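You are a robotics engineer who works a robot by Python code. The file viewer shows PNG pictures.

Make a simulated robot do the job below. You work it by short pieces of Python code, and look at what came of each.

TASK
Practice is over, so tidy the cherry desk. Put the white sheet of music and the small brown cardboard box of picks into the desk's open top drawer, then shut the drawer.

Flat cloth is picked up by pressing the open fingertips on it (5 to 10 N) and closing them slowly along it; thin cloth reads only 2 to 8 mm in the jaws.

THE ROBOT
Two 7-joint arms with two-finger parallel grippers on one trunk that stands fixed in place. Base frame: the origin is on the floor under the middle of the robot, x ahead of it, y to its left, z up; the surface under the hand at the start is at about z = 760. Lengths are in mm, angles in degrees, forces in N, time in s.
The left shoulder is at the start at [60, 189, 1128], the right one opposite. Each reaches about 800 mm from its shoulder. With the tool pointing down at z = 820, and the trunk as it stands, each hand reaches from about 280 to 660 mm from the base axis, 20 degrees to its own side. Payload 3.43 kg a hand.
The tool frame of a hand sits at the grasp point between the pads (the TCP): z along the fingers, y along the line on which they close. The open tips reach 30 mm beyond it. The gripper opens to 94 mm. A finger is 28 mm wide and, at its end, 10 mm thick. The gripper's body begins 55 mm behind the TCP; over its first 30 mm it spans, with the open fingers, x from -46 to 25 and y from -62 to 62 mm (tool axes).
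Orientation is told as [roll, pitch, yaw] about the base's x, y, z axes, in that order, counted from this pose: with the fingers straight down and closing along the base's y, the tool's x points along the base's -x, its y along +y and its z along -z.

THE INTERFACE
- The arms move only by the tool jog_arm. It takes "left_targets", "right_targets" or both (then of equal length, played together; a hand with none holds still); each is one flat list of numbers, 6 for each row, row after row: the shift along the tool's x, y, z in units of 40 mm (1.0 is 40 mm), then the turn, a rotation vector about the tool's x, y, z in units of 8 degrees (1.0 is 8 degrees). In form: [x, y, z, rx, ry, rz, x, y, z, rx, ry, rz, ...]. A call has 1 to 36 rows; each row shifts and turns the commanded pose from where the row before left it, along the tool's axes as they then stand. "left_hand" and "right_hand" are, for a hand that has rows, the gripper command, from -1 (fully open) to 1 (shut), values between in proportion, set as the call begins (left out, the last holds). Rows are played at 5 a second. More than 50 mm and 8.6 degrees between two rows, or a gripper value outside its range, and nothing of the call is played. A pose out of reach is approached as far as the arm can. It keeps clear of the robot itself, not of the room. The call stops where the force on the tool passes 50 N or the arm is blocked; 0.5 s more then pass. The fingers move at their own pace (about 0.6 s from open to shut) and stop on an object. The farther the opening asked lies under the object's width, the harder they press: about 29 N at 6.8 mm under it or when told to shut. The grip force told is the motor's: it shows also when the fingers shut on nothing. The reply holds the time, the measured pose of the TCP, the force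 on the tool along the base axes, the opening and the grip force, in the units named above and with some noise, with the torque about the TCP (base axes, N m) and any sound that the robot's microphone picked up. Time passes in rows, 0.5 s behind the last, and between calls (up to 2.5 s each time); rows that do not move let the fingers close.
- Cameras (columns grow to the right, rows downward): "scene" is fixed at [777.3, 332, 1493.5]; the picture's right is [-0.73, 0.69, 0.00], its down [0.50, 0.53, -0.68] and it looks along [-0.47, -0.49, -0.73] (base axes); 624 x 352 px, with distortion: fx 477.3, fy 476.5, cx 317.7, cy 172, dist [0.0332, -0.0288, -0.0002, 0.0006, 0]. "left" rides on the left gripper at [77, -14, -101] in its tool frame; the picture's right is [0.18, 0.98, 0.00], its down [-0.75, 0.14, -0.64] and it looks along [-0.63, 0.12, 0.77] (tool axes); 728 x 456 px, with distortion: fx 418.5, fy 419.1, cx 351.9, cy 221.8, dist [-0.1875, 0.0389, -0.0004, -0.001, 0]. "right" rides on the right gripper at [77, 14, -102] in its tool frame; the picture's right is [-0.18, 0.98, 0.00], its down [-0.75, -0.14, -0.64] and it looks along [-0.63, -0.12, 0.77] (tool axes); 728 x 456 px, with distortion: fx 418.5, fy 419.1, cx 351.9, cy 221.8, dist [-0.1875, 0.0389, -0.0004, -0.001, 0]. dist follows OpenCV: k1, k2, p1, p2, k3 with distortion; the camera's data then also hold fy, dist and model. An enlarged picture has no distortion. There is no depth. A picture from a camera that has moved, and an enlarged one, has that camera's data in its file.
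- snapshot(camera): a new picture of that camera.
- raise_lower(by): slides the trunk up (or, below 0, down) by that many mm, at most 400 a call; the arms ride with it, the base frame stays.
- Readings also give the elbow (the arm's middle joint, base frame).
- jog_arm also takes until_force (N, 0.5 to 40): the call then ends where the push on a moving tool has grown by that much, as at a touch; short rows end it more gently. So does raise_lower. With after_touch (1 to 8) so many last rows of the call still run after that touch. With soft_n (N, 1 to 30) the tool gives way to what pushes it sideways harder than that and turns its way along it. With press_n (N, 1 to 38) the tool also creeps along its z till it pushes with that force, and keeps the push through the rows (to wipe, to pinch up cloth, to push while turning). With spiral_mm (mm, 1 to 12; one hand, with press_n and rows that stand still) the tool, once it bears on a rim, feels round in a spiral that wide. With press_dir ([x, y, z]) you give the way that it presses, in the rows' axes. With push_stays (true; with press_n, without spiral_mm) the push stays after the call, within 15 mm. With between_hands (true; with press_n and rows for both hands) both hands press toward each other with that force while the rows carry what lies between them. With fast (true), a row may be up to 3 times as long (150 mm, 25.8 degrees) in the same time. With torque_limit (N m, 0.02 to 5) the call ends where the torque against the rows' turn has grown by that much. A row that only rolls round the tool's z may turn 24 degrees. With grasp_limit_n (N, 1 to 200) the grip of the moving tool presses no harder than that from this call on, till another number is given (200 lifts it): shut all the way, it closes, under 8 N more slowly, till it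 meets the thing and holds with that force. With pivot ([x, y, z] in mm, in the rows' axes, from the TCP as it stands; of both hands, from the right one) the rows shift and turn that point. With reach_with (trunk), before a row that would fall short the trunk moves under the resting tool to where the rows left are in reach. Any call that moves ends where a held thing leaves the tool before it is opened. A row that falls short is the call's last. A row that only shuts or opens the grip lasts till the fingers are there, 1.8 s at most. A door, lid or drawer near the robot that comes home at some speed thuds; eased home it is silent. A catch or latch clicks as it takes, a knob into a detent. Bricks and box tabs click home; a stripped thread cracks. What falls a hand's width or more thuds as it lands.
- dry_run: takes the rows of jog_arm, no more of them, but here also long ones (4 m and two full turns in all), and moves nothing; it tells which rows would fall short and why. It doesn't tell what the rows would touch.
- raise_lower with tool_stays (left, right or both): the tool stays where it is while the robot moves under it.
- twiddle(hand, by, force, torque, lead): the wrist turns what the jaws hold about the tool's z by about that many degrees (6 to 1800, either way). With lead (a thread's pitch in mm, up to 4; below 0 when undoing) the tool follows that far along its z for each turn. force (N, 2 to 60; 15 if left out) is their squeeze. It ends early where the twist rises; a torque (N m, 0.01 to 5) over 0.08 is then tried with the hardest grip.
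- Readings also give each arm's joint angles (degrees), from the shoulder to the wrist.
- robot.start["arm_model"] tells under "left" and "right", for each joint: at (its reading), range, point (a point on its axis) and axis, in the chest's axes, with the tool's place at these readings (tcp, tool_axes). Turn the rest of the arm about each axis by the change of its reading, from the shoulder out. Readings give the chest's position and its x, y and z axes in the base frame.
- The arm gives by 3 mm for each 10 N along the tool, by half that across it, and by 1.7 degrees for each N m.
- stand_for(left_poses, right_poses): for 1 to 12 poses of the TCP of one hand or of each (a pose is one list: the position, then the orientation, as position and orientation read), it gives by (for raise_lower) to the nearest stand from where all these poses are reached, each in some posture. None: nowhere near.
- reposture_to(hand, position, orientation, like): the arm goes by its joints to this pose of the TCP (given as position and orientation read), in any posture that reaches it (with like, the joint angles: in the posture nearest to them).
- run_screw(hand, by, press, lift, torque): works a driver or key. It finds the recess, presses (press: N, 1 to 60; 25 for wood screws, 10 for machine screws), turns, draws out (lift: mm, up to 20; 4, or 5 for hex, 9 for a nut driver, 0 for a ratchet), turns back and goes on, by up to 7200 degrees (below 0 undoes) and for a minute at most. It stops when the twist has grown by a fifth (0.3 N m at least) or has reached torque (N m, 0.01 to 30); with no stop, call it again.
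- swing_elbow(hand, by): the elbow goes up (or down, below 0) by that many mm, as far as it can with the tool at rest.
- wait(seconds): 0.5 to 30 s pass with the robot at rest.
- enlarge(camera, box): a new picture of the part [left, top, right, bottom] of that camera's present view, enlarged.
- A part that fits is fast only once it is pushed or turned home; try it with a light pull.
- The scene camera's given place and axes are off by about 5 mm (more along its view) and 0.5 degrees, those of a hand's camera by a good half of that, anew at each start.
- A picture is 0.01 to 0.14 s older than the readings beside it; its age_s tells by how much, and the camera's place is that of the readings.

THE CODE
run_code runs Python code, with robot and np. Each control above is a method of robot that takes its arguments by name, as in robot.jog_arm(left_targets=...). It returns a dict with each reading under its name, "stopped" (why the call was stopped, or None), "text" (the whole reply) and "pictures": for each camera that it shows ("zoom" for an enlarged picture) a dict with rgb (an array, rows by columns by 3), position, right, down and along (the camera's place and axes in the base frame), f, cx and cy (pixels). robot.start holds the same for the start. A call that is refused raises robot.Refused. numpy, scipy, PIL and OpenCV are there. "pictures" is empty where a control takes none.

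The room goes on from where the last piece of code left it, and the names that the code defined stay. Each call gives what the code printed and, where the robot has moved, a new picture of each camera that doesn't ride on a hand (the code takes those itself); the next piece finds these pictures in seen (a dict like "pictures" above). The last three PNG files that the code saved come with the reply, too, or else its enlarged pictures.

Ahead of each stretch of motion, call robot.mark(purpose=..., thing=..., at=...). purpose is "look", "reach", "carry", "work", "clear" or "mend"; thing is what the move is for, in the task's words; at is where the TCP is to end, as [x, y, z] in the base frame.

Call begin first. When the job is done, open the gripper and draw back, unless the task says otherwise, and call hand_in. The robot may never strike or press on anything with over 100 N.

Request:
begin()

```text
The code runs in /workdir/runs/start0.
time_s: 0.0
left_position: [408.3, 66.9, 1011.6]
left_orientation: [0.1, 0.1, 0.0]
left_ft_force: [0.7, 0.3, 0.6]
left_ft_torque: [-0.02, -0.01, -0.03]
left_width: 94.1
left_finger_force: 0.1
left_joint angles: [-19.4, 14.5, 20.3, 102.5, 0.0, 42.7, 19.4]
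left_elbow: [210.8, 137.4, 1392.8]
right_position: [435.8, -360.4, 963.6]
right_orientation: [0.0, 0.1, 0.0]
right_ft_force: [0.5, -0.8, -0.1]
right_ft_torque: [0.0, -0.01, -0.02]
right_width: 93.9
right_finger_force: 0.2
right_joint angles: [24.5, 25.2, 22.7, 91.5, 0.0, 40.6, -24.5]
right_elbow: [249.2, -273.8, 1351.5]
trunk travel left (down, up): [-700.0, 290.0]
chest position: [2.3, 0.0, 1128.0]
chest axes: [[1.0, 0.0, -0.0016], [0.0, 1.0, 0.0008], [0.0016, -0.0008, 1.0]]
at 0 s; pictures: scene
```

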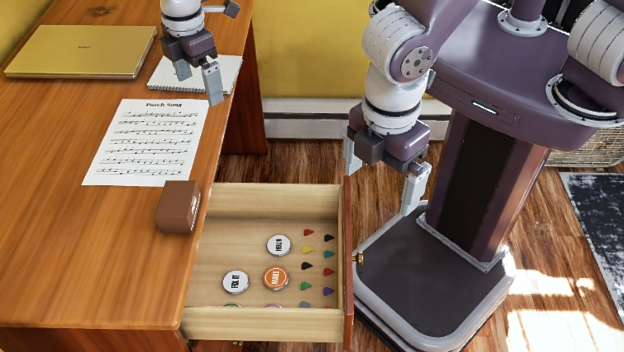

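```python
import numpy as np, cv2
from PIL import Image
print(robot.start.keys())
print(robot.start['arm_model'])
def save(p,name,scale=1):
    im=Image.fromarray(np.asarray(p['rgb']).astype(np.uint8))
    if scale!=1: im=im.resize((im.width*scale,im.height*scale),Image.LANCZOS)
    im.save(name)
P={}
for c in ['scene','left','right']:
    r=robot.snapshot(camera=c)
    P[c]=r['pictures'][c]
    print(c,{k:v for k,v in P[c].items() if k!='rgb'})
    save(P[c],c+'0.png',2)
```

```text
dict_keys(['stopped', 'text', 'time_s', 'left_position', 'left_orientation', 'left_ft_force', 'left_ft_torque', 'left_width', 'left_finger_force', 'left_joint angles', 'left_elbow', 'right_position', 'right_orientation', 'right_ft_force', 'right_ft_torque', 'right_width', 'right_finger_force', 'right_joint angles', 'right_elbow', 'trunk travel left (down, up)', 'chest position', 'chest axes', 'pictures', 'arm_model'])
{'left': {'at': [-19.39, 14.5, 20.29, 102.53, -0.02, 42.65, 19.4], 'range': [[-129.0, 129.0], [-18.0, 155.0], [-26.0, 95.0], [2.0, 147.0], [-164.0, 164.0], [-115.0, 55.0], [-172.0, 172.0]], 'point': [[58.4, 189.7, -99.7], [58.2, 189.8, 0.3], [95.5, 176.7, 154.1], [207.6, 137.3, 264.9], [287.1, 109.3, 224.9], [404.9, 67.8, 89.9], [405.0, 67.7, 19.9]], 'axis': [[-0.0016, 0.0008, 1.0], [0.3321, 0.9433, -0.0003], [0.3321, 0.9433, -0.0003], [0.3321, 0.9433, -0.0003], [-0.6405, 0.2257, 0.734], [0.3323, 0.9432, -0.0001], [-0.002, 0.0008, 1.0]], 'slides': [False, False, False, False, False, False, False], 'tcp': [405.3, 67.6, -115.1], 'tool_axes': [[-1.0, 0.0001, -0.002], [0.0001, 1.0, -0.0008], [0.002, -0.0008, -1.0]]}, 'right': {'at': [24.53, 25.16, 22.71, 91.47, -0.01, 40.62, -24.52], 'range': [[-129.0, 129.0], [-18.0, 155.0], [-26.0, 95.0], [2.0, 147.0], [-164.0, 164.0], [-115.0,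 55.0], [-172.0, 172.0]], 'point': [[58.4, -188.0, -99.3], [58.2, -187.9, 0.7], [119.4, -215.8, 144.5], [247.6, -274.3, 225.5], [322.9, -308.6, 182.6], [432.1, -358.5, 43.2], [432.3, -358.6, -26.7]], 'axis': [[0.0016, -0.0008, -1.0], [0.4151, 0.9098, -0.0001], [0.4151, 0.9098, -0.0001], [0.4151, 0.9098, -0.0001], [0.5939, -0.2711, -0.7575], [0.415, 0.9098, -0.0002], [0.0021, -0.0012, -1.0]], 'slides': [False, False, False, False, False, False, False], 'tcp': [432.6, -358.7, -161.7], 'tool_axes': [[-1.0, -0.0001, -0.0021], [0.0, 1.0, -0.0012], [0.0021, -0.0012, -1.0]]}}
scene {'position': array([ 777.3,  332. , 1493.5]), 'right': array([-0.7266,  0.6871,  0.    ]), 'down': array([ 0.5038,  0.5327, -0.68  ]), 'along': array([-0.4672, -0.4941, -0.7332]), 'f': 477.3, 'cx': 317.7, 'cy': 172.0, 'fy': 476.5, 'dist': array([ 0.0332, -0.0288, -0.0002,  0.0006,  0.    ]), 'model': 'radial', 'age_s': 0.031}
left {'position': array([ 330.3,   51.8, 1112.7]), 'right': array([-1.838e-01,  9.829e-01,  5.000e-04]), 'down': array([0.7529, 0.1405, 0.6429]), 'along': array([ 0.6319,  0.1185, -0.7659]), 'f': 418.5, 'cx': 351.9, 'cy': 221.8, 'fy': 419.1, 'dist': array([-0.1875,  0.0389, -0.0004, -0.001 ,  0.    ]), 'model': 'radial', 'age_s': 0.029}
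right {'position': array([ 357.3, -346.5, 1064.3]), 'right': array([1.825e-01, 9.832e-01, 1.000e-04]), 'down': array([ 0.7544, -0.1401,  0.6414]), 'along': array([ 0.6306, -0.117 , -0.7672]), 'f': 418.5, 'cx': 351.9, 'cy': 221.8, 'fy': 419.1, 'dist': array([-0.1875,  0.0389, -0.0004, -0.001 ,  0.    ]), 'model': 'radial', 'age_s': 0.029}
at 0 s; pictures: scene0.png, left0.png, right0.png
```

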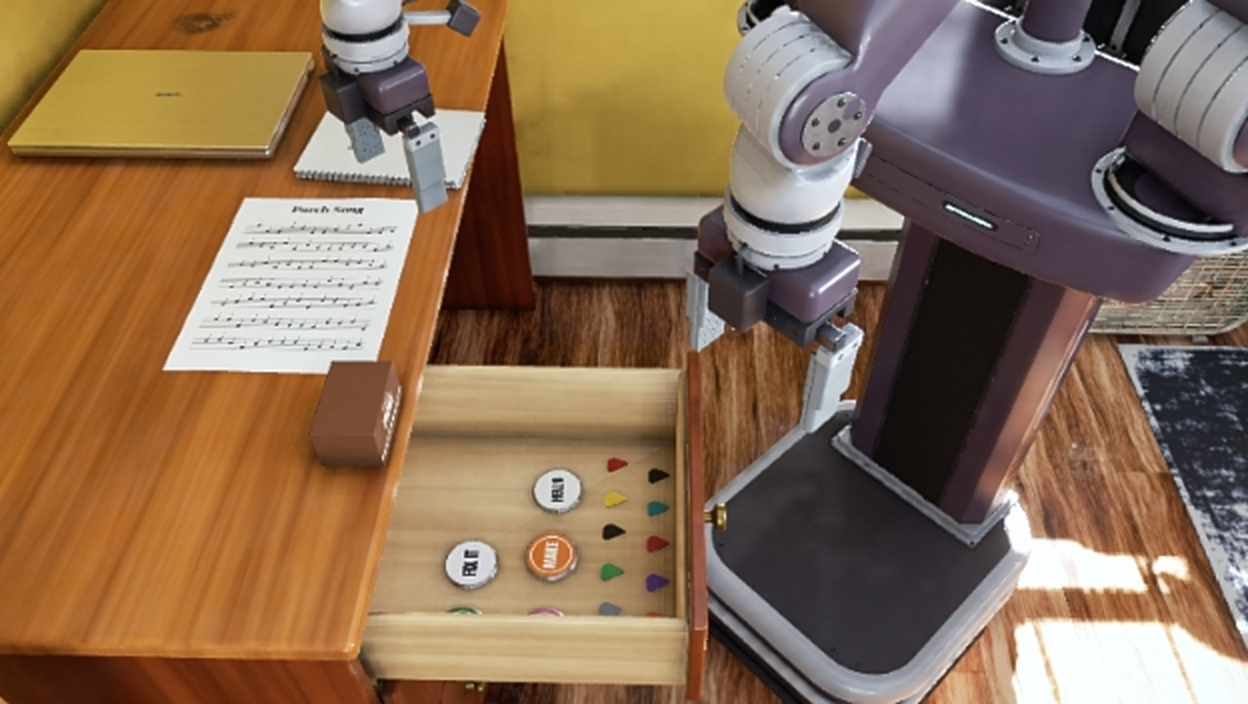

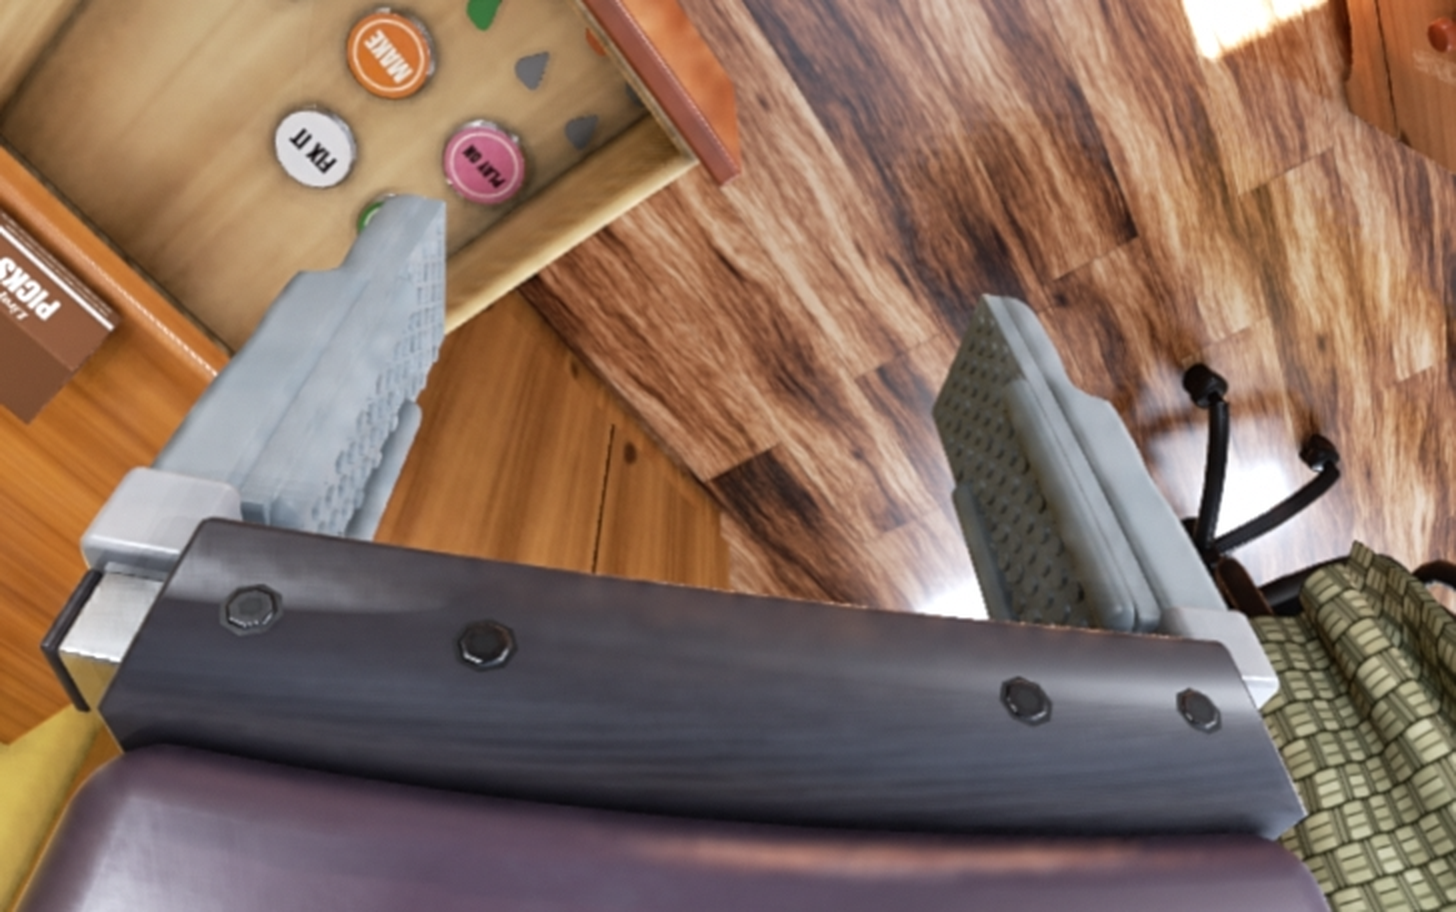

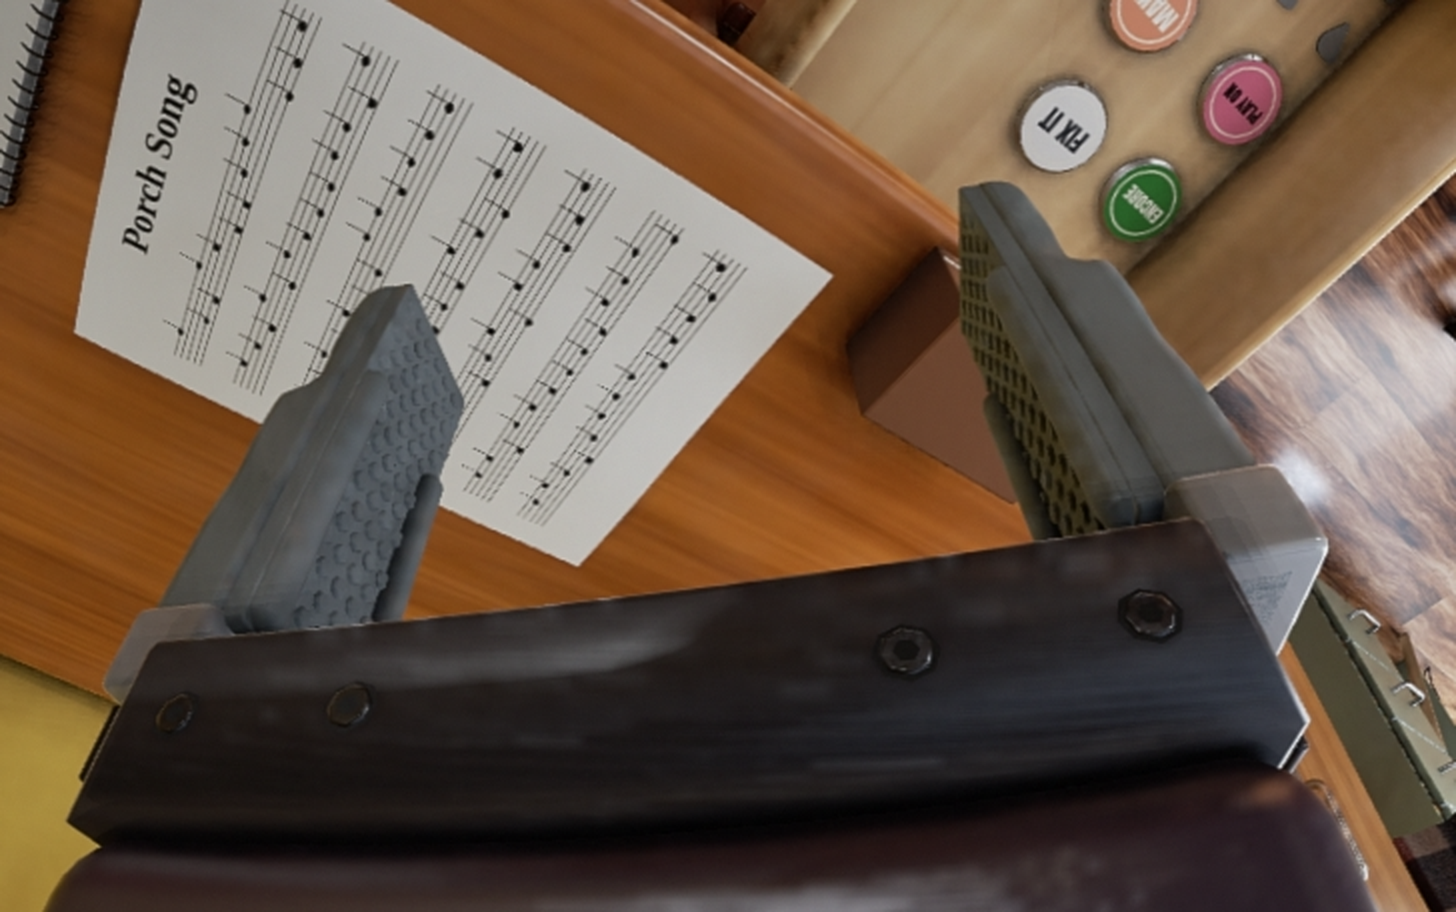

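```python
def ray(p,u,v):
    f=p['f']; fy=p.get('fy',f)
    if p.get('dist') is not None:
        K=np.array([[f,0,p['cx']],[0,fy,p['cy']],[0,0,1.]])
        x,y=cv2.undistortPointsIter(np.array([[[u,v]]],float),K,np.array(p['dist'],float),None,None,(3,100,1e-9))[0,0]
    else:
        x,y=(u-p['cx'])/f,(v-p['cy'])/fy
    d=np.array(p['right'])*x+np.array(p['down'])*y+np.array(p['along'])
    return np.array(p['position'],float),d/np.linalg.norm(d)
def atz(p,u,v,z):
    o,d=ray(p,u,v); return o+d*(z-o[2])/d[2]
def tri(*obs):
    A=np.zeros((3,3));b=np.zeros(3);R=[]
    for p,u,v in obs:
        o,d=ray(p,u,v);M=np.eye(3)-np.outer(d,d);A+=M;b+=M@o;R.append((o,M))
    X=np.linalg.solve(A,b)
    return X.round(1),[round(float(np.linalg.norm(M@(X-o))),1) for o,M in R]
def proj(p,X):
    X=np.asarray(X,float)-p['position']
    x=X@p['right']/(X@p['along']);y=X@p['down']/(X@p['along'])
    if p.get('dist') is not None:
        k1,k2,p1,p2,k3=p['dist'];r2=x*x+y*y;s=1+k1*r2+k2*r2*r2+k3*r2**3
        x,y=x*s+2*p1*x*y+p2*(r2+2*x*x),y*s+p1*(r2+2*y*y)+2*p2*x*y
    return np.array([p['f']*x+p['cx'],p.get('fy',p['f'])*y+p['cy']])
Z={}
for n,b in dict(a=[60,80,240,250],b=[150,160,380,352],c=[140,165,220,245]).items():
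    r=robot.enlarge(camera='scene',box=b); Z[n]=r['pictures']['zoom']
    print(n,Z[n]['rgb'].shape,{k:v for k,v in Z[n].items() if k!='rgb'})
    save(Z[n],'z'+n+'.png')
```

```text
a (350, 624, 3) {'position': array([ 777.3,  332. , 1493.5]), 'right': array([-0.7266,  0.6871,  0.    ]), 'down': array([ 0.5038,  0.5327, -0.68  ]), 'along': array([-0.4672, -0.4941, -0.7332]), 'f': 983.3, 'cx': 655.7, 'cy': 189.4, 'age_s': 0.031}
b (350, 624, 3) {'position': array([ 777.3,  332. , 1493.5]), 'right': array([-0.7266,  0.6871,  0.    ]), 'down': array([ 0.5038,  0.5327, -0.68  ]), 'along': array([-0.4672, -0.4941, -0.7332]), 'f': 872.4, 'cx': 407.8, 'cy': 21.8, 'age_s': 0.031}
c (350, 624, 3) {'position': array([ 777.3,  332. , 1493.5]), 'right': array([-0.7266,  0.6871,  0.    ]), 'down': array([ 0.5038,  0.5327, -0.68  ]), 'along': array([-0.4672, -0.4941, -0.7332]), 'f': 2089.7, 'cx': 913.2, 'cy': 30.5, 'age_s': 0.031}
at 0 s; pictures: za.png, zb.png, zc.png
```

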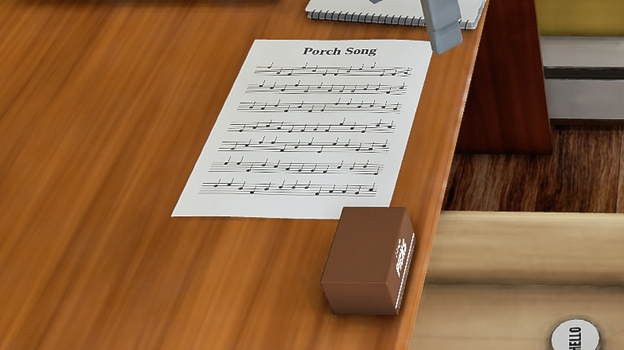

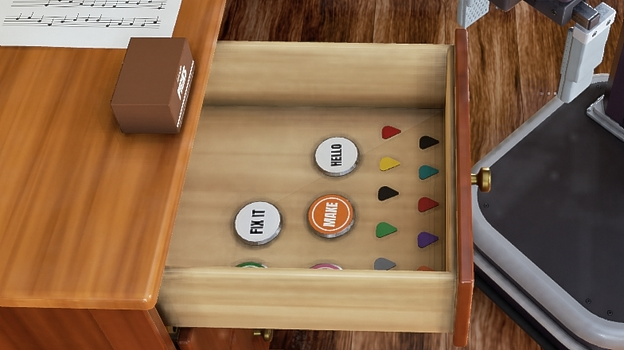

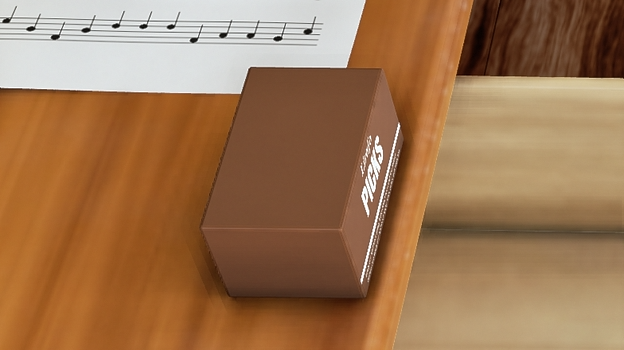

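```python
def h(c,u,v): return (P[c],(u+.5)/2-.5,(v+.5)/2-.5)
def z(c,u,v): return (Z[c],u,v)
print('sheet TL',tri(z('a',255,39.5),h('right',75,332)))
print('sheet BL',tri(z('a',171.5,216),h('right',580,566)))
for zz in [760]:
    print('TL',atz(*z('a',255,39.5),zz),atz(*h('right',75,332),zz))
    print('BL',atz(*z('a',171.5,216),zz),atz(*h('right',580,566),zz))
    print('BR',atz(*h('right',833,276),zz))
    print('TR',atz(*h('scene',417,199),zz))
    print('desk edge',atz(*h('scene',357,652),zz),atz(*z('a',488,10),zz),atz(*z('a',441,210),zz),atz(*z('a',407,349),zz), atz(*h('scene',0,652),zz))
print('FIX',tri(z('b',258,222),h('left',314,148),h('right',1062,126)))
print('MAKE',tri(z('b',330.5,214.5),h('left',389,54)))
print('PLAY',tri(h('left',484,163),h('right',1241,100)))
print('green pick',tri(z('b',385,230),h('left',484,8)))
print('grey pick',tri(z('b',384,264),h('left',532,70)))
print('box top corner near',tri(z('c',202,228),h('left',28,424)))
print('box top corner far',tri(z('c',248,68),h('right',864,414)))
print('box top corner 3',tri(z('c',342,229),h('left',71,380)))
print('box bot corner 3',tri(z('c',367,297),h('left',120,322)))
print('drawer front top corner',tri(z('b',461,283),h('left',724,185)))
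```

```text
sheet TL (array([ 485.8, -677.4,  753.8]), [2.7, 2.7])
sheet BL (array([ 683.7, -475.6,  754.3]), [2.2, 2.2])
TL [ 488.45092056 -664.55184724  760.        ] [ 484.6221989  -674.53085511  760.        ]
BL [ 683.82946065 -466.3389379   760.        ] [ 680.00748175 -475.18719511  760.        ]
BR [ 528.83685669 -324.6070729   760.        ]
TR [ 337.33484985 -521.37104626  760.        ]
desk edge [704.82643715 -71.0410428  760.        ] [ 253.25197259 -521.1180076   760.        ] [ 484.86503845 -289.15588136  760.        ] [ 601.95875718 -173.55588736  760.        ] [ 911.64523834 -267.9123645   760.        ]
FIX (array([ 549.3, -165.6,  593.4]), [2.3, 6.3, 4.8])
MAKE (array([ 484., -110.,  604.]), [1.6, 1.6])
PLAY (array([544.8, -51.7, 594.4]), [5.4, 5.4])
green pick (array([450.3, -54.3, 599.3]), [1.9, 1.9])
grey pick (array([481.4, -22. , 604.7]), [2.1, 2.1])
box top corner near (array([ 629.3, -251. ,  811.5]), [2.7, 2.7])
box top corner far (array([ 567.6, -320.5,  802.9]), [0.9, 0.9])
box top corner 3 (array([ 589.3, -207.7,  816.9]), [3.4, 3.4])
box bot corner 3 (array([ 588. , -208.7,  767.2]), [3.3, 3.3])
drawer front top corner (array([483.9,  91.9, 729.8]), [1.6, 1.6])
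at 0 s; pictures: none, as the robot has not moved
```

```python
th=np.radians(44.9)
U=np.array([np.cos(th),np.sin(th),0]);N=np.array([-np.sin(th),np.cos(th),0]);Zv=np.array([0,0,1.])
def D(X): X=np.asarray(X,float); return np.array([X@U,X@N,X[2]]).round(1)
def B(a,b,z): return a*U+b*N+z*Zv
for n,b in dict(d=[190,170,370,240],e=[165,280,370,352]).items():
    r=robot.enlarge(camera='scene',box=b); Z[n]=r['pictures']['zoom']
    save(Z[n],'z'+n+'.png',2)
r=robot.enlarge(camera='left',box=[150,0,400,170]); Z['l1']=r['pictures']['zoom']; save(Z['l1'],'zl1.png',2)
for n in ['d','e','l1']: print(n,Z[n]['rgb'].shape,Z[n]['f'],Z[n]['cx'],Z[n]['cy'])
```

```text
d (350, 624, 3) 1657.5 442.5 60.2
e (350, 624, 3) 1457.6 464.6 -201.6
l1 (453, 728, 3) 976.1 565.9 574.7
at 0 s; pictures: zd.png, ze.png, zl1.png
```

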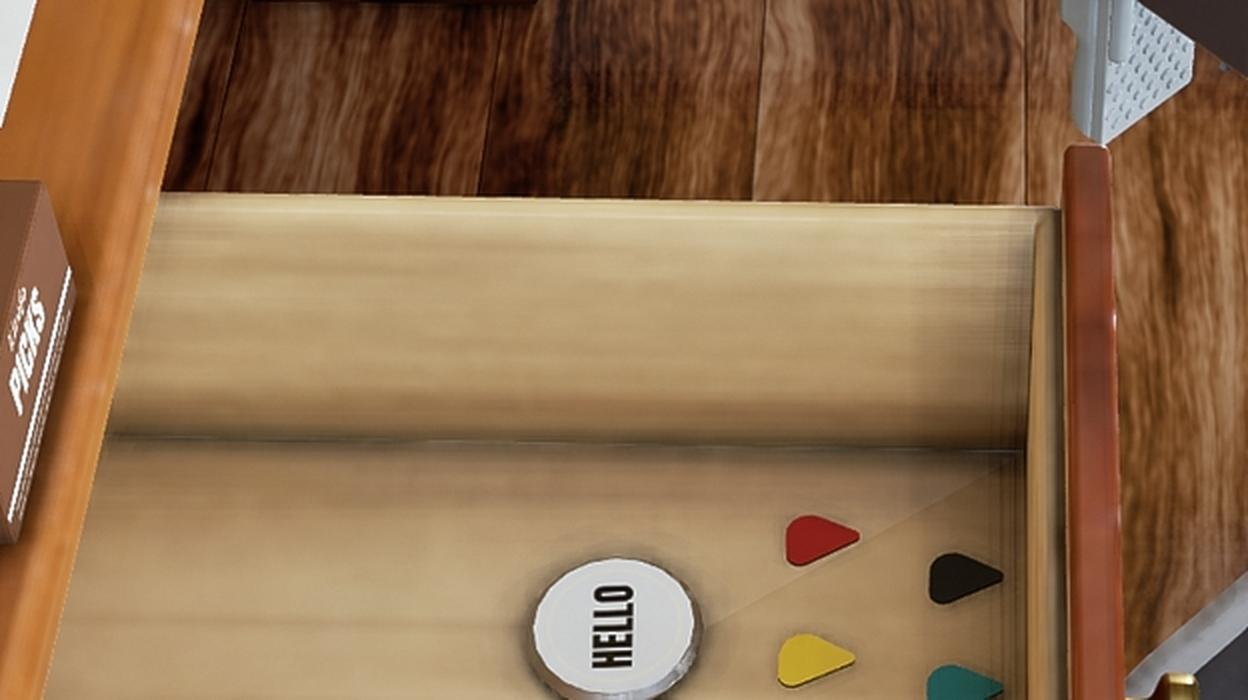

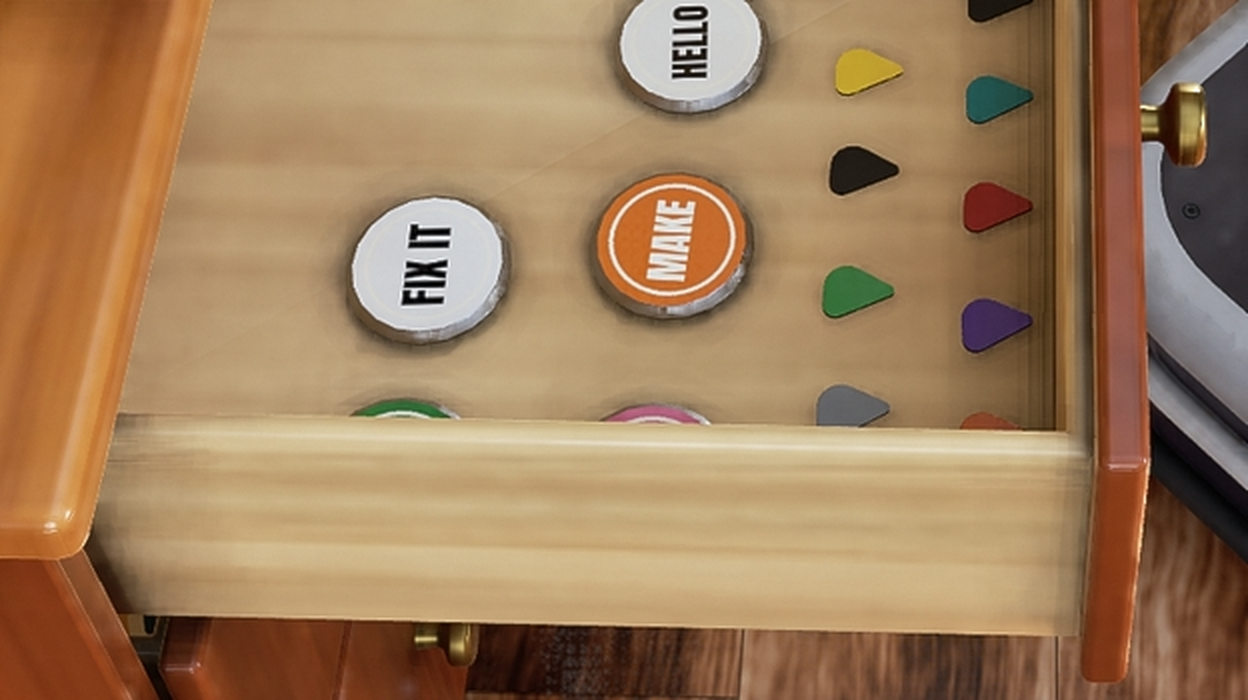

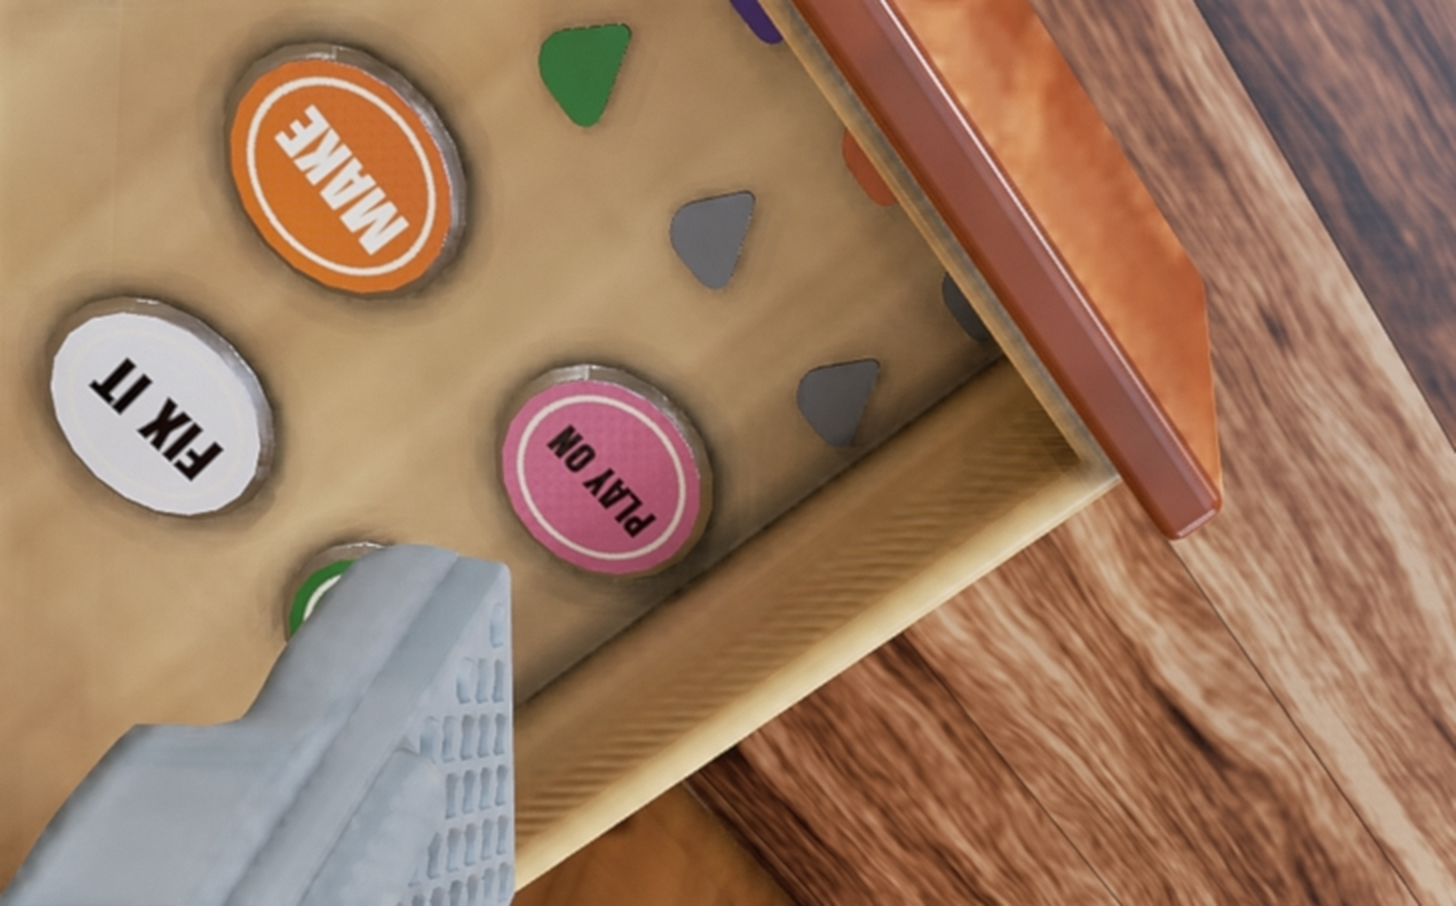

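```python
def z2(c,u,v): return (Z[c],(u+.5)/2-.5,(v+.5)/2-.5)
def T(n,*o):
    X,e=tri(*o); print(n,X,D(X),e)
T('front top corner in',z2('e',1098,466),z2('l1',1177,536))
T('front top corner out',z2('e',1145,466),z2('l1',1218,510))
T('side inner top',z2('e',1067,433),z2('l1',1082,462))
T('green tip',z2('e',893,291),z2('l1',629,26))
T('grey tip',z2('e',889,408),z2('l1',753,192))
T('make',z2('e',670,240),z2('l1',341,174))
T('fix',z2('e',427,264),z2('l1',156,412))
for zz in [715,720,725]:
    print(zz,'far side top',D(atz(*z2('d',162,193),zz)),D(atz(*z2('d',1060,209),zz)),'inner',D(atz(*z2('d',1036,222),zz)))
    print(zz,'near side top inner',D(atz(*z2('e',120,414),zz)),D(atz(*z2('e',1067,433),zz)))
for zz in [590,600]:
    print(zz,'far floor',D(atz(*z2('d',106,436),zz)),D(atz(*z2('d',1024,451),zz)), 'near floor',D(atz(*z2('l1',1003,353),zz)),D(atz(*z2('l1',520,705),zz)))
    print('hello',D(atz(*z2('e',690,45),zz+8)))
print('front far top',D(atz(*z2('d',1066,148),730)),D(atz(*z2('d',1108,148),730)))
for zz in [650,660,670]: print('knob',D(atz(*z2('e',1203,124),zz)),D(atz(*z2('e',1142,124),zz)))
zt=757
for n,o in [('TL',z('a',255,39.5)),('TLr',h('right',75,332)),('BL',z('a',171.5,216)),('BLr',h('right',580,566)),('BRr',h('right',833,276)),('edge r',h('right',385,0)),('edge s',z('c',364,0)),('TR',h('scene',417,199)),('desk',z('a',488,10)),('desk',z('a',441,210)),('desk',z2('e',90,520)),('deskr',h('right',660,0)),('deskr',h('right',955,212)),('nb',h('scene',460,188)),('nb',h('scene',296,178)),('box b',z('c',228,296)),('box b',z('c',367,297))]:
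    print(n,D(atz(*o,zt)))
for zz in [805,810]:
    print([D(atz(*z('c',*q),zz)) for q in [(248,68),(382,69),(342,229),(202,228)]])
```

```text
front top corner in [484.6  90.4 730.1] [ 407.1 -278.   730.1] [0.4, 0.4]
front top corner out [476.4  98.6 731.8] [ 407.1 -266.4  731.8] [1.9, 1.9]
side inner top [478.4  70.9 714.5] [ 388.9 -287.5  714.5] [1.8, 1.8]
green tip [440.5 -44.1 601.2] [ 280.9 -342.2  601.2] [1.3, 1.3]
grey tip [470.9 -13.8 600.5] [ 323.8 -342.2  600.5] [1.5, 1.5]
make [ 484.1 -110.4  604.3] [ 265.  -419.9  604.3] [1.4, 1.4]
fix [ 550.7 -160.8  604.8] [ 276.6 -502.6  604.8] [1.8, 1.8]
715 far side top [ 100.8 -561.1  715. ] [  99.2 -279.3  715. ] inner [ 104.8 -286.8  715. ]
715 near side top inner [ 392.1 -559.4  715. ] [ 389.9 -285.7  715. ]
720 far side top [ 105.2 -559.5  720. ] [ 103.6 -279.5  720. ] inner [ 109.1 -287.   720. ]
720 near side top inner [ 394.6 -557.8  720. ] [ 392.4 -285.9  720. ]
725 far side top [ 109.6 -557.9  725. ] [ 108.  -279.8  725. ] inner [ 113.5 -287.2  725. ]
725 near side top inner [ 397.1 -556.2  725. ] [ 394.9 -286.1  725. ]
590 far floor [ 102.  -600.2  590. ] [  99.1 -286.7  590. ] near floor [ 390.3 -318.7  590. ] [ 391.  -495.9  590. ]
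hello [ 181.2 -419.4  598. ]
600 far floor [ 109.6 -597.1  600. ] [ 106.7 -287.   600. ] near floor [ 388.1 -316.4  600. ] [ 388.7 -490.1  600. ]
hello [ 188.  -418.2  608. ]
front far top [  87. -278.  730.] [  86.6 -264.9  730. ]
knob [ 242.9 -237.2  650. ] [ 243.5 -257.8  650. ]
knob [ 249.4 -238.1  660. ] [ 250.  -258.5  660. ]
knob [ 255.8 -239.   670. ] [ 256.4 -259.1  670. ]
TL [-126.8 -817.6  757. ]
TLr [-134.2 -823.1  757. ]
BL [ 152.6 -815.1  757. ]
BLr [ 147.6 -819.7  757. ]
BRr [ 146.8 -604.3  757. ]
edge r [ -53.6 -605.3  757. ]
edge s [  89.9 -601.9  757. ]
TR [-132.8 -608.6  757. ]
desk [-192.4 -548.9  757. ]
desk [ 136.7 -548.   757. ]
desk [ 443.9 -547.4  757. ]
deskr [  28.7 -553.7  757. ]
deskr [ 168.4 -553.1  757. ]
nb [-156.1 -559.5  757. ]
nb [-169.3 -766.9  757. ]
box b [ 266.6 -623.7  757. ]
box b [ 265.3 -563.9  757. ]
[array([ 178. , -625.7,  805. ]), array([ 176.8, -566.4,  805. ]), array([ 265.4, -565. ,  805. ]), array([ 266.6, -622.9,  805. ])]
[array([ 182.4, -623.4,  810. ]), array([ 181.2, -564.6,  810. ]), array([ 269.2, -563.1,  810. ]), array([ 270.4, -620.6,  810. ])]
at 0 s; pictures: none, as the robot has not moved
```

```python
r=robot.enlarge(camera='right',box=[340,90,470,190]); Z['r1']=r['pictures']['zoom']; save(Z['r1'],'zr1.png',2)
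r=robot.enlarge(camera='right',box=[0,0,240,200]); Z['r2']=r['pictures']['zoom']; save(Z['r2'],'zr2.png',2)
r=robot.enlarge(camera='scene',box=[75,145,180,200]); Z['s1']=r['pictures']['zoom']; save(Z['s1'],'zs1.png',2)
```

```text
at 0 s; pictures: zr1.png, zr2.png, zs1.png
```

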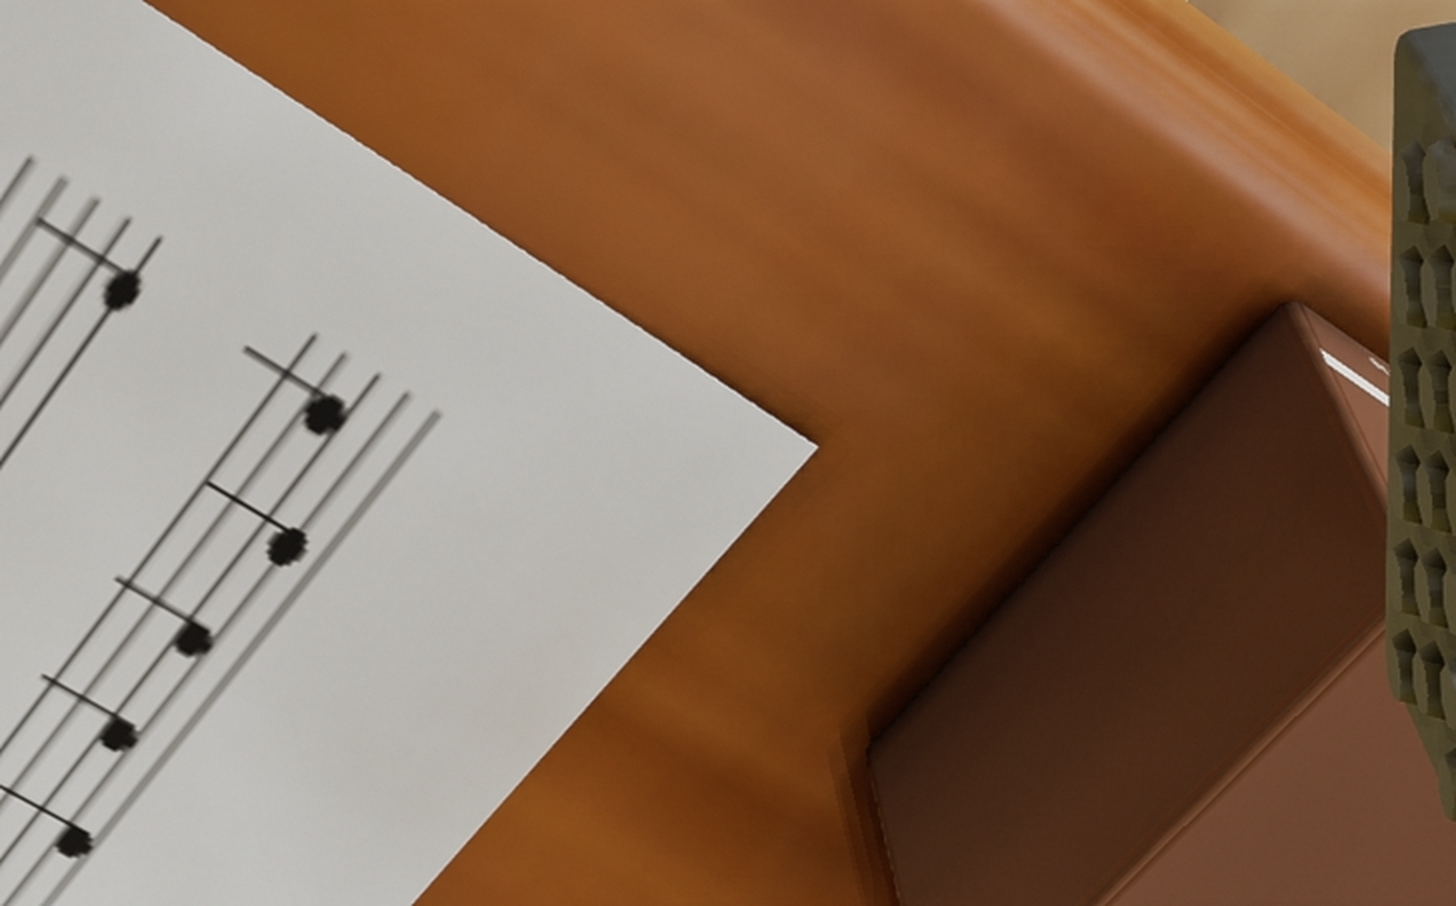

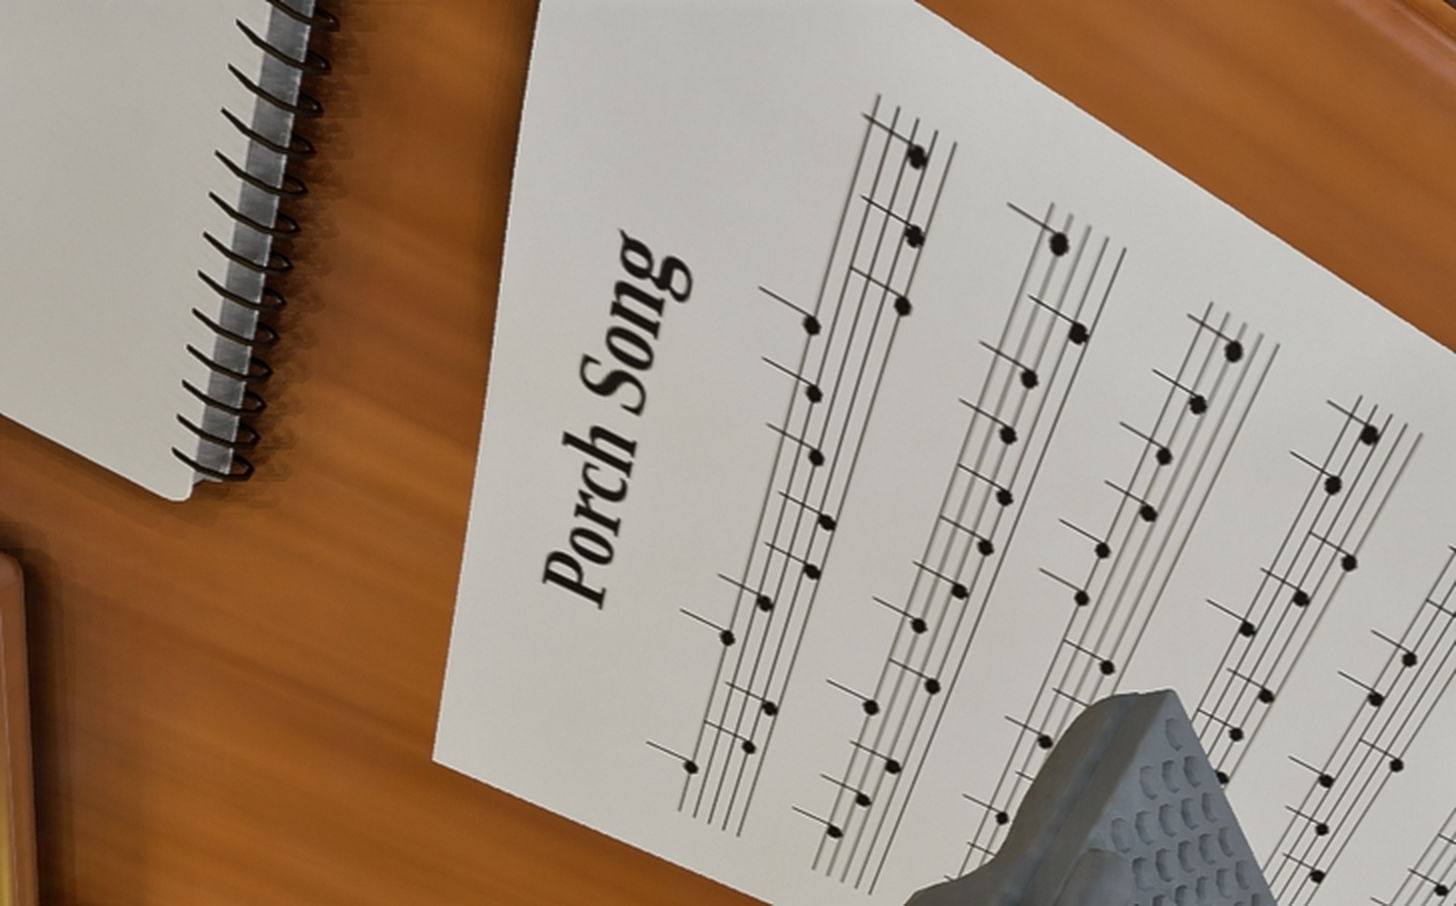

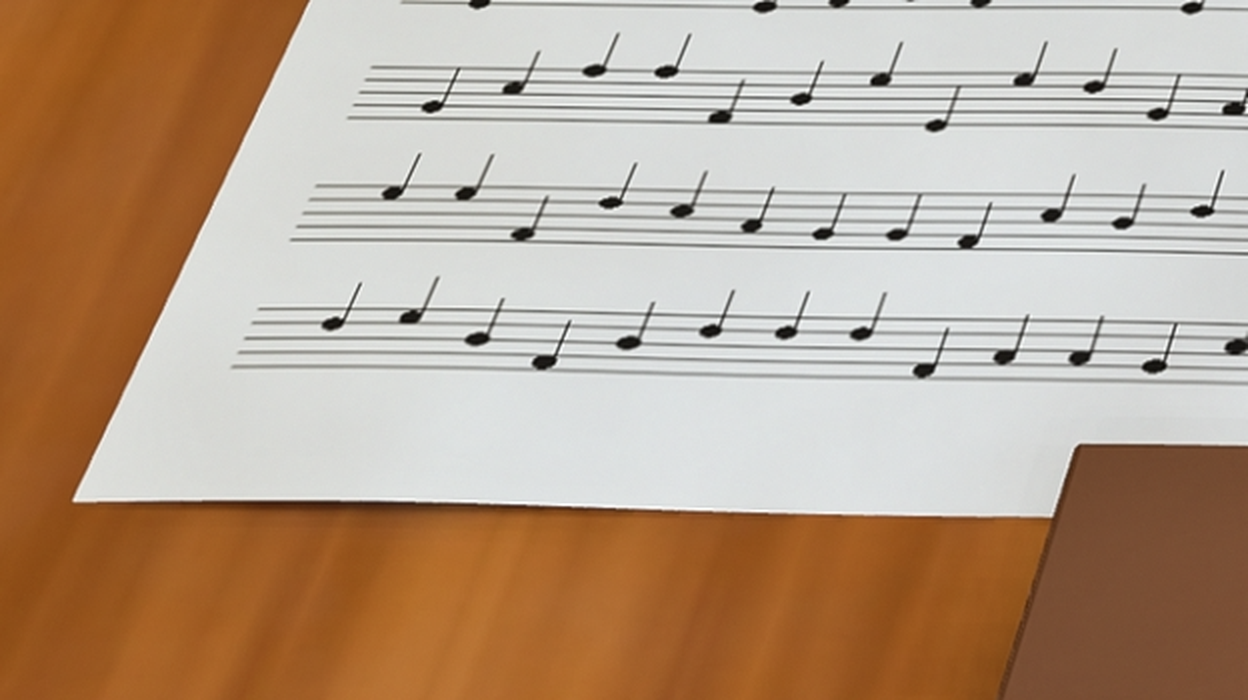

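```python
from scipy.spatial.transform import Rotation as Rot, Slerp
R0=np.diag([-1.,1,-1])
def o2R(o): return Rot.from_euler('xyz',o,degrees=True).as_matrix()@R0
def R2o(R): return Rot.from_matrix(R@R0.T).as_euler('xyz',degrees=True)
def Ryaw(y): return o2R([0,0,y])
def Rtilt(pitch,yaw=0):
    # fingers point toward the desk (-N) and 'pitch' degrees below level; x=-U
    R=Ryaw(44.9)
    R=Rot.from_rotvec(U*np.radians(-(90-pitch))).as_matrix()@R
    return Rot.from_euler('z',yaw,degrees=True).as_matrix()@R
print(Rtilt(30).round(2), D(Rtilt(30)[:,2]*100))
def pose(p,R): return [float(x) for x in list(p)+list(R2o(R))]
Rp=[pose(B(8,-711,787),Ryaw(-45)),pose(B(45,-639,787),Ryaw(45)),pose(B(222,-595,790),Ryaw(45)),pose(B(247,-450,635),Ryaw(45))]
Lp=[pose(B(45,-515,765),Rtilt(25)),pose(B(150,-420,1000),Rtilt(35)),pose(B(247,-480,880),Rtilt(45)),pose(B(247,-400,660),Rtilt(65)),pose(B(247,-215,680),Rtilt(60)),pose(B(247,-510,680),Rtilt(45))]
for p in Rp: print('R',np.round(p),robot.stand_for(right_poses=[p]))
for p in Lp: print('L',np.round(p),robot.stand_for(left_poses=[p]))
print(robot.stand_for(left_poses=Lp)); print(robot.stand_for(right_poses=Rp))
for zz in [710,715,720]:
    print(zz,'far wall from right cam',D(atz(*h('right',742,50),zz)),D(atz(*h('right',778,78),zz)),D(atz(*h('right',832,0),zz)))
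print('desk back',D(atz(*h('scene',0,125),757)))
for zz in [900,950,1000]: print('chest',atz(*h('scene',868,185),zz).round(),atz(*h('scene',1140,300),zz).round())
r=robot.enlarge(camera='right',box=[320,0,480,100]); Z['r3']=r['pictures']['zoom']; save(Z['r3'],'zr3.png',2)
r=robot.enlarge(camera='left',box=[0,0,240,220]); Z['l2']=r['pictures']['zoom']; save(Z['l2'],'zl2.png',2)
```

```text
[[-0.71 -0.35  0.61]
 [-0.71  0.35 -0.61]
 [-0.   -0.87 -0.5 ]] [  0.  -86.6 -50. ]
R [ 508. -498.  787.    0.    0.  -45.] {'stopped': None, 'text': 'by: -100.0', 'by': -100.0, 'pictures': {}}
R [ 483. -421.  787.    0.    0.   45.] {'stopped': None, 'text': 'by: -100.0', 'by': -100.0, 'pictures': {}}
R [ 577. -265.  790.    0.    0.   45.] {'stopped': None, 'text': 'by: -100.0', 'by': -100.0, 'pictures': {}}
R [ 493. -144.  635.    0.    0.   45.] {'stopped': None, 'text': 'by: -100.0', 'by': -100.0, 'pictures': {}}
L [ 395. -333.  765.  -65.    0.   45.] {'stopped': None, 'text': 'by: -100.0', 'by': -100.0, 'pictures': {}}
L [ 403. -192. 1000.  -55.    0.   45.] {'stopped': None, 'text': 'by: 0.0', 'by': 0.0, 'pictures': {}}
L [ 514. -166.  880.  -45.    0.   45.] {'stopped': None, 'text': 'by: 0.0', 'by': 0.0, 'pictures': {}}
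L [ 457. -109.  660.  -25.    0.   45.] {'stopped': None, 'text': 'by: -100.0', 'by': -100.0, 'pictures': {}}
L [327.  22. 680. -30.   0.  45.] {'stopped': None, 'text': 'by: 0.0', 'by': 0.0, 'pictures': {}}
L [ 535. -187.  680.  -45.    0.   45.] {'stopped': None, 'text': 'by: -200.0', 'by': -200.0, 'pictures': {}}
{'stopped': None, 'text': 'by: -200.0', 'by': -200.0, 'pictures': {}}
{'stopped': None, 'text': 'by: -100.0', 'by': -100.0, 'pictures': {}}
710 far wall from right cam [  70.4 -560.1  710. ] [  89.5 -560.9  710. ] [  87.8 -522.7  710. ]
715 far wall from right cam [  69.5 -559.2  715. ] [  88.3 -560.   715. ] [  86.7 -522.3  715. ]
720 far wall from right cam [  68.7 -558.3  720. ] [  87.2 -559.1  720. ] [  85.6 -522.   720. ]
desk back [ -269.4 -1187.2   757. ]
chest [ 81. -67. 900.] [ 40. 198. 900.]
chest [139. -33. 950.] [103. 209. 950.]
chest [ 198.    0. 1000.] [ 165.  220. 1000.]
at 0 s; pictures: scene, zr3.png, zl2.png
```

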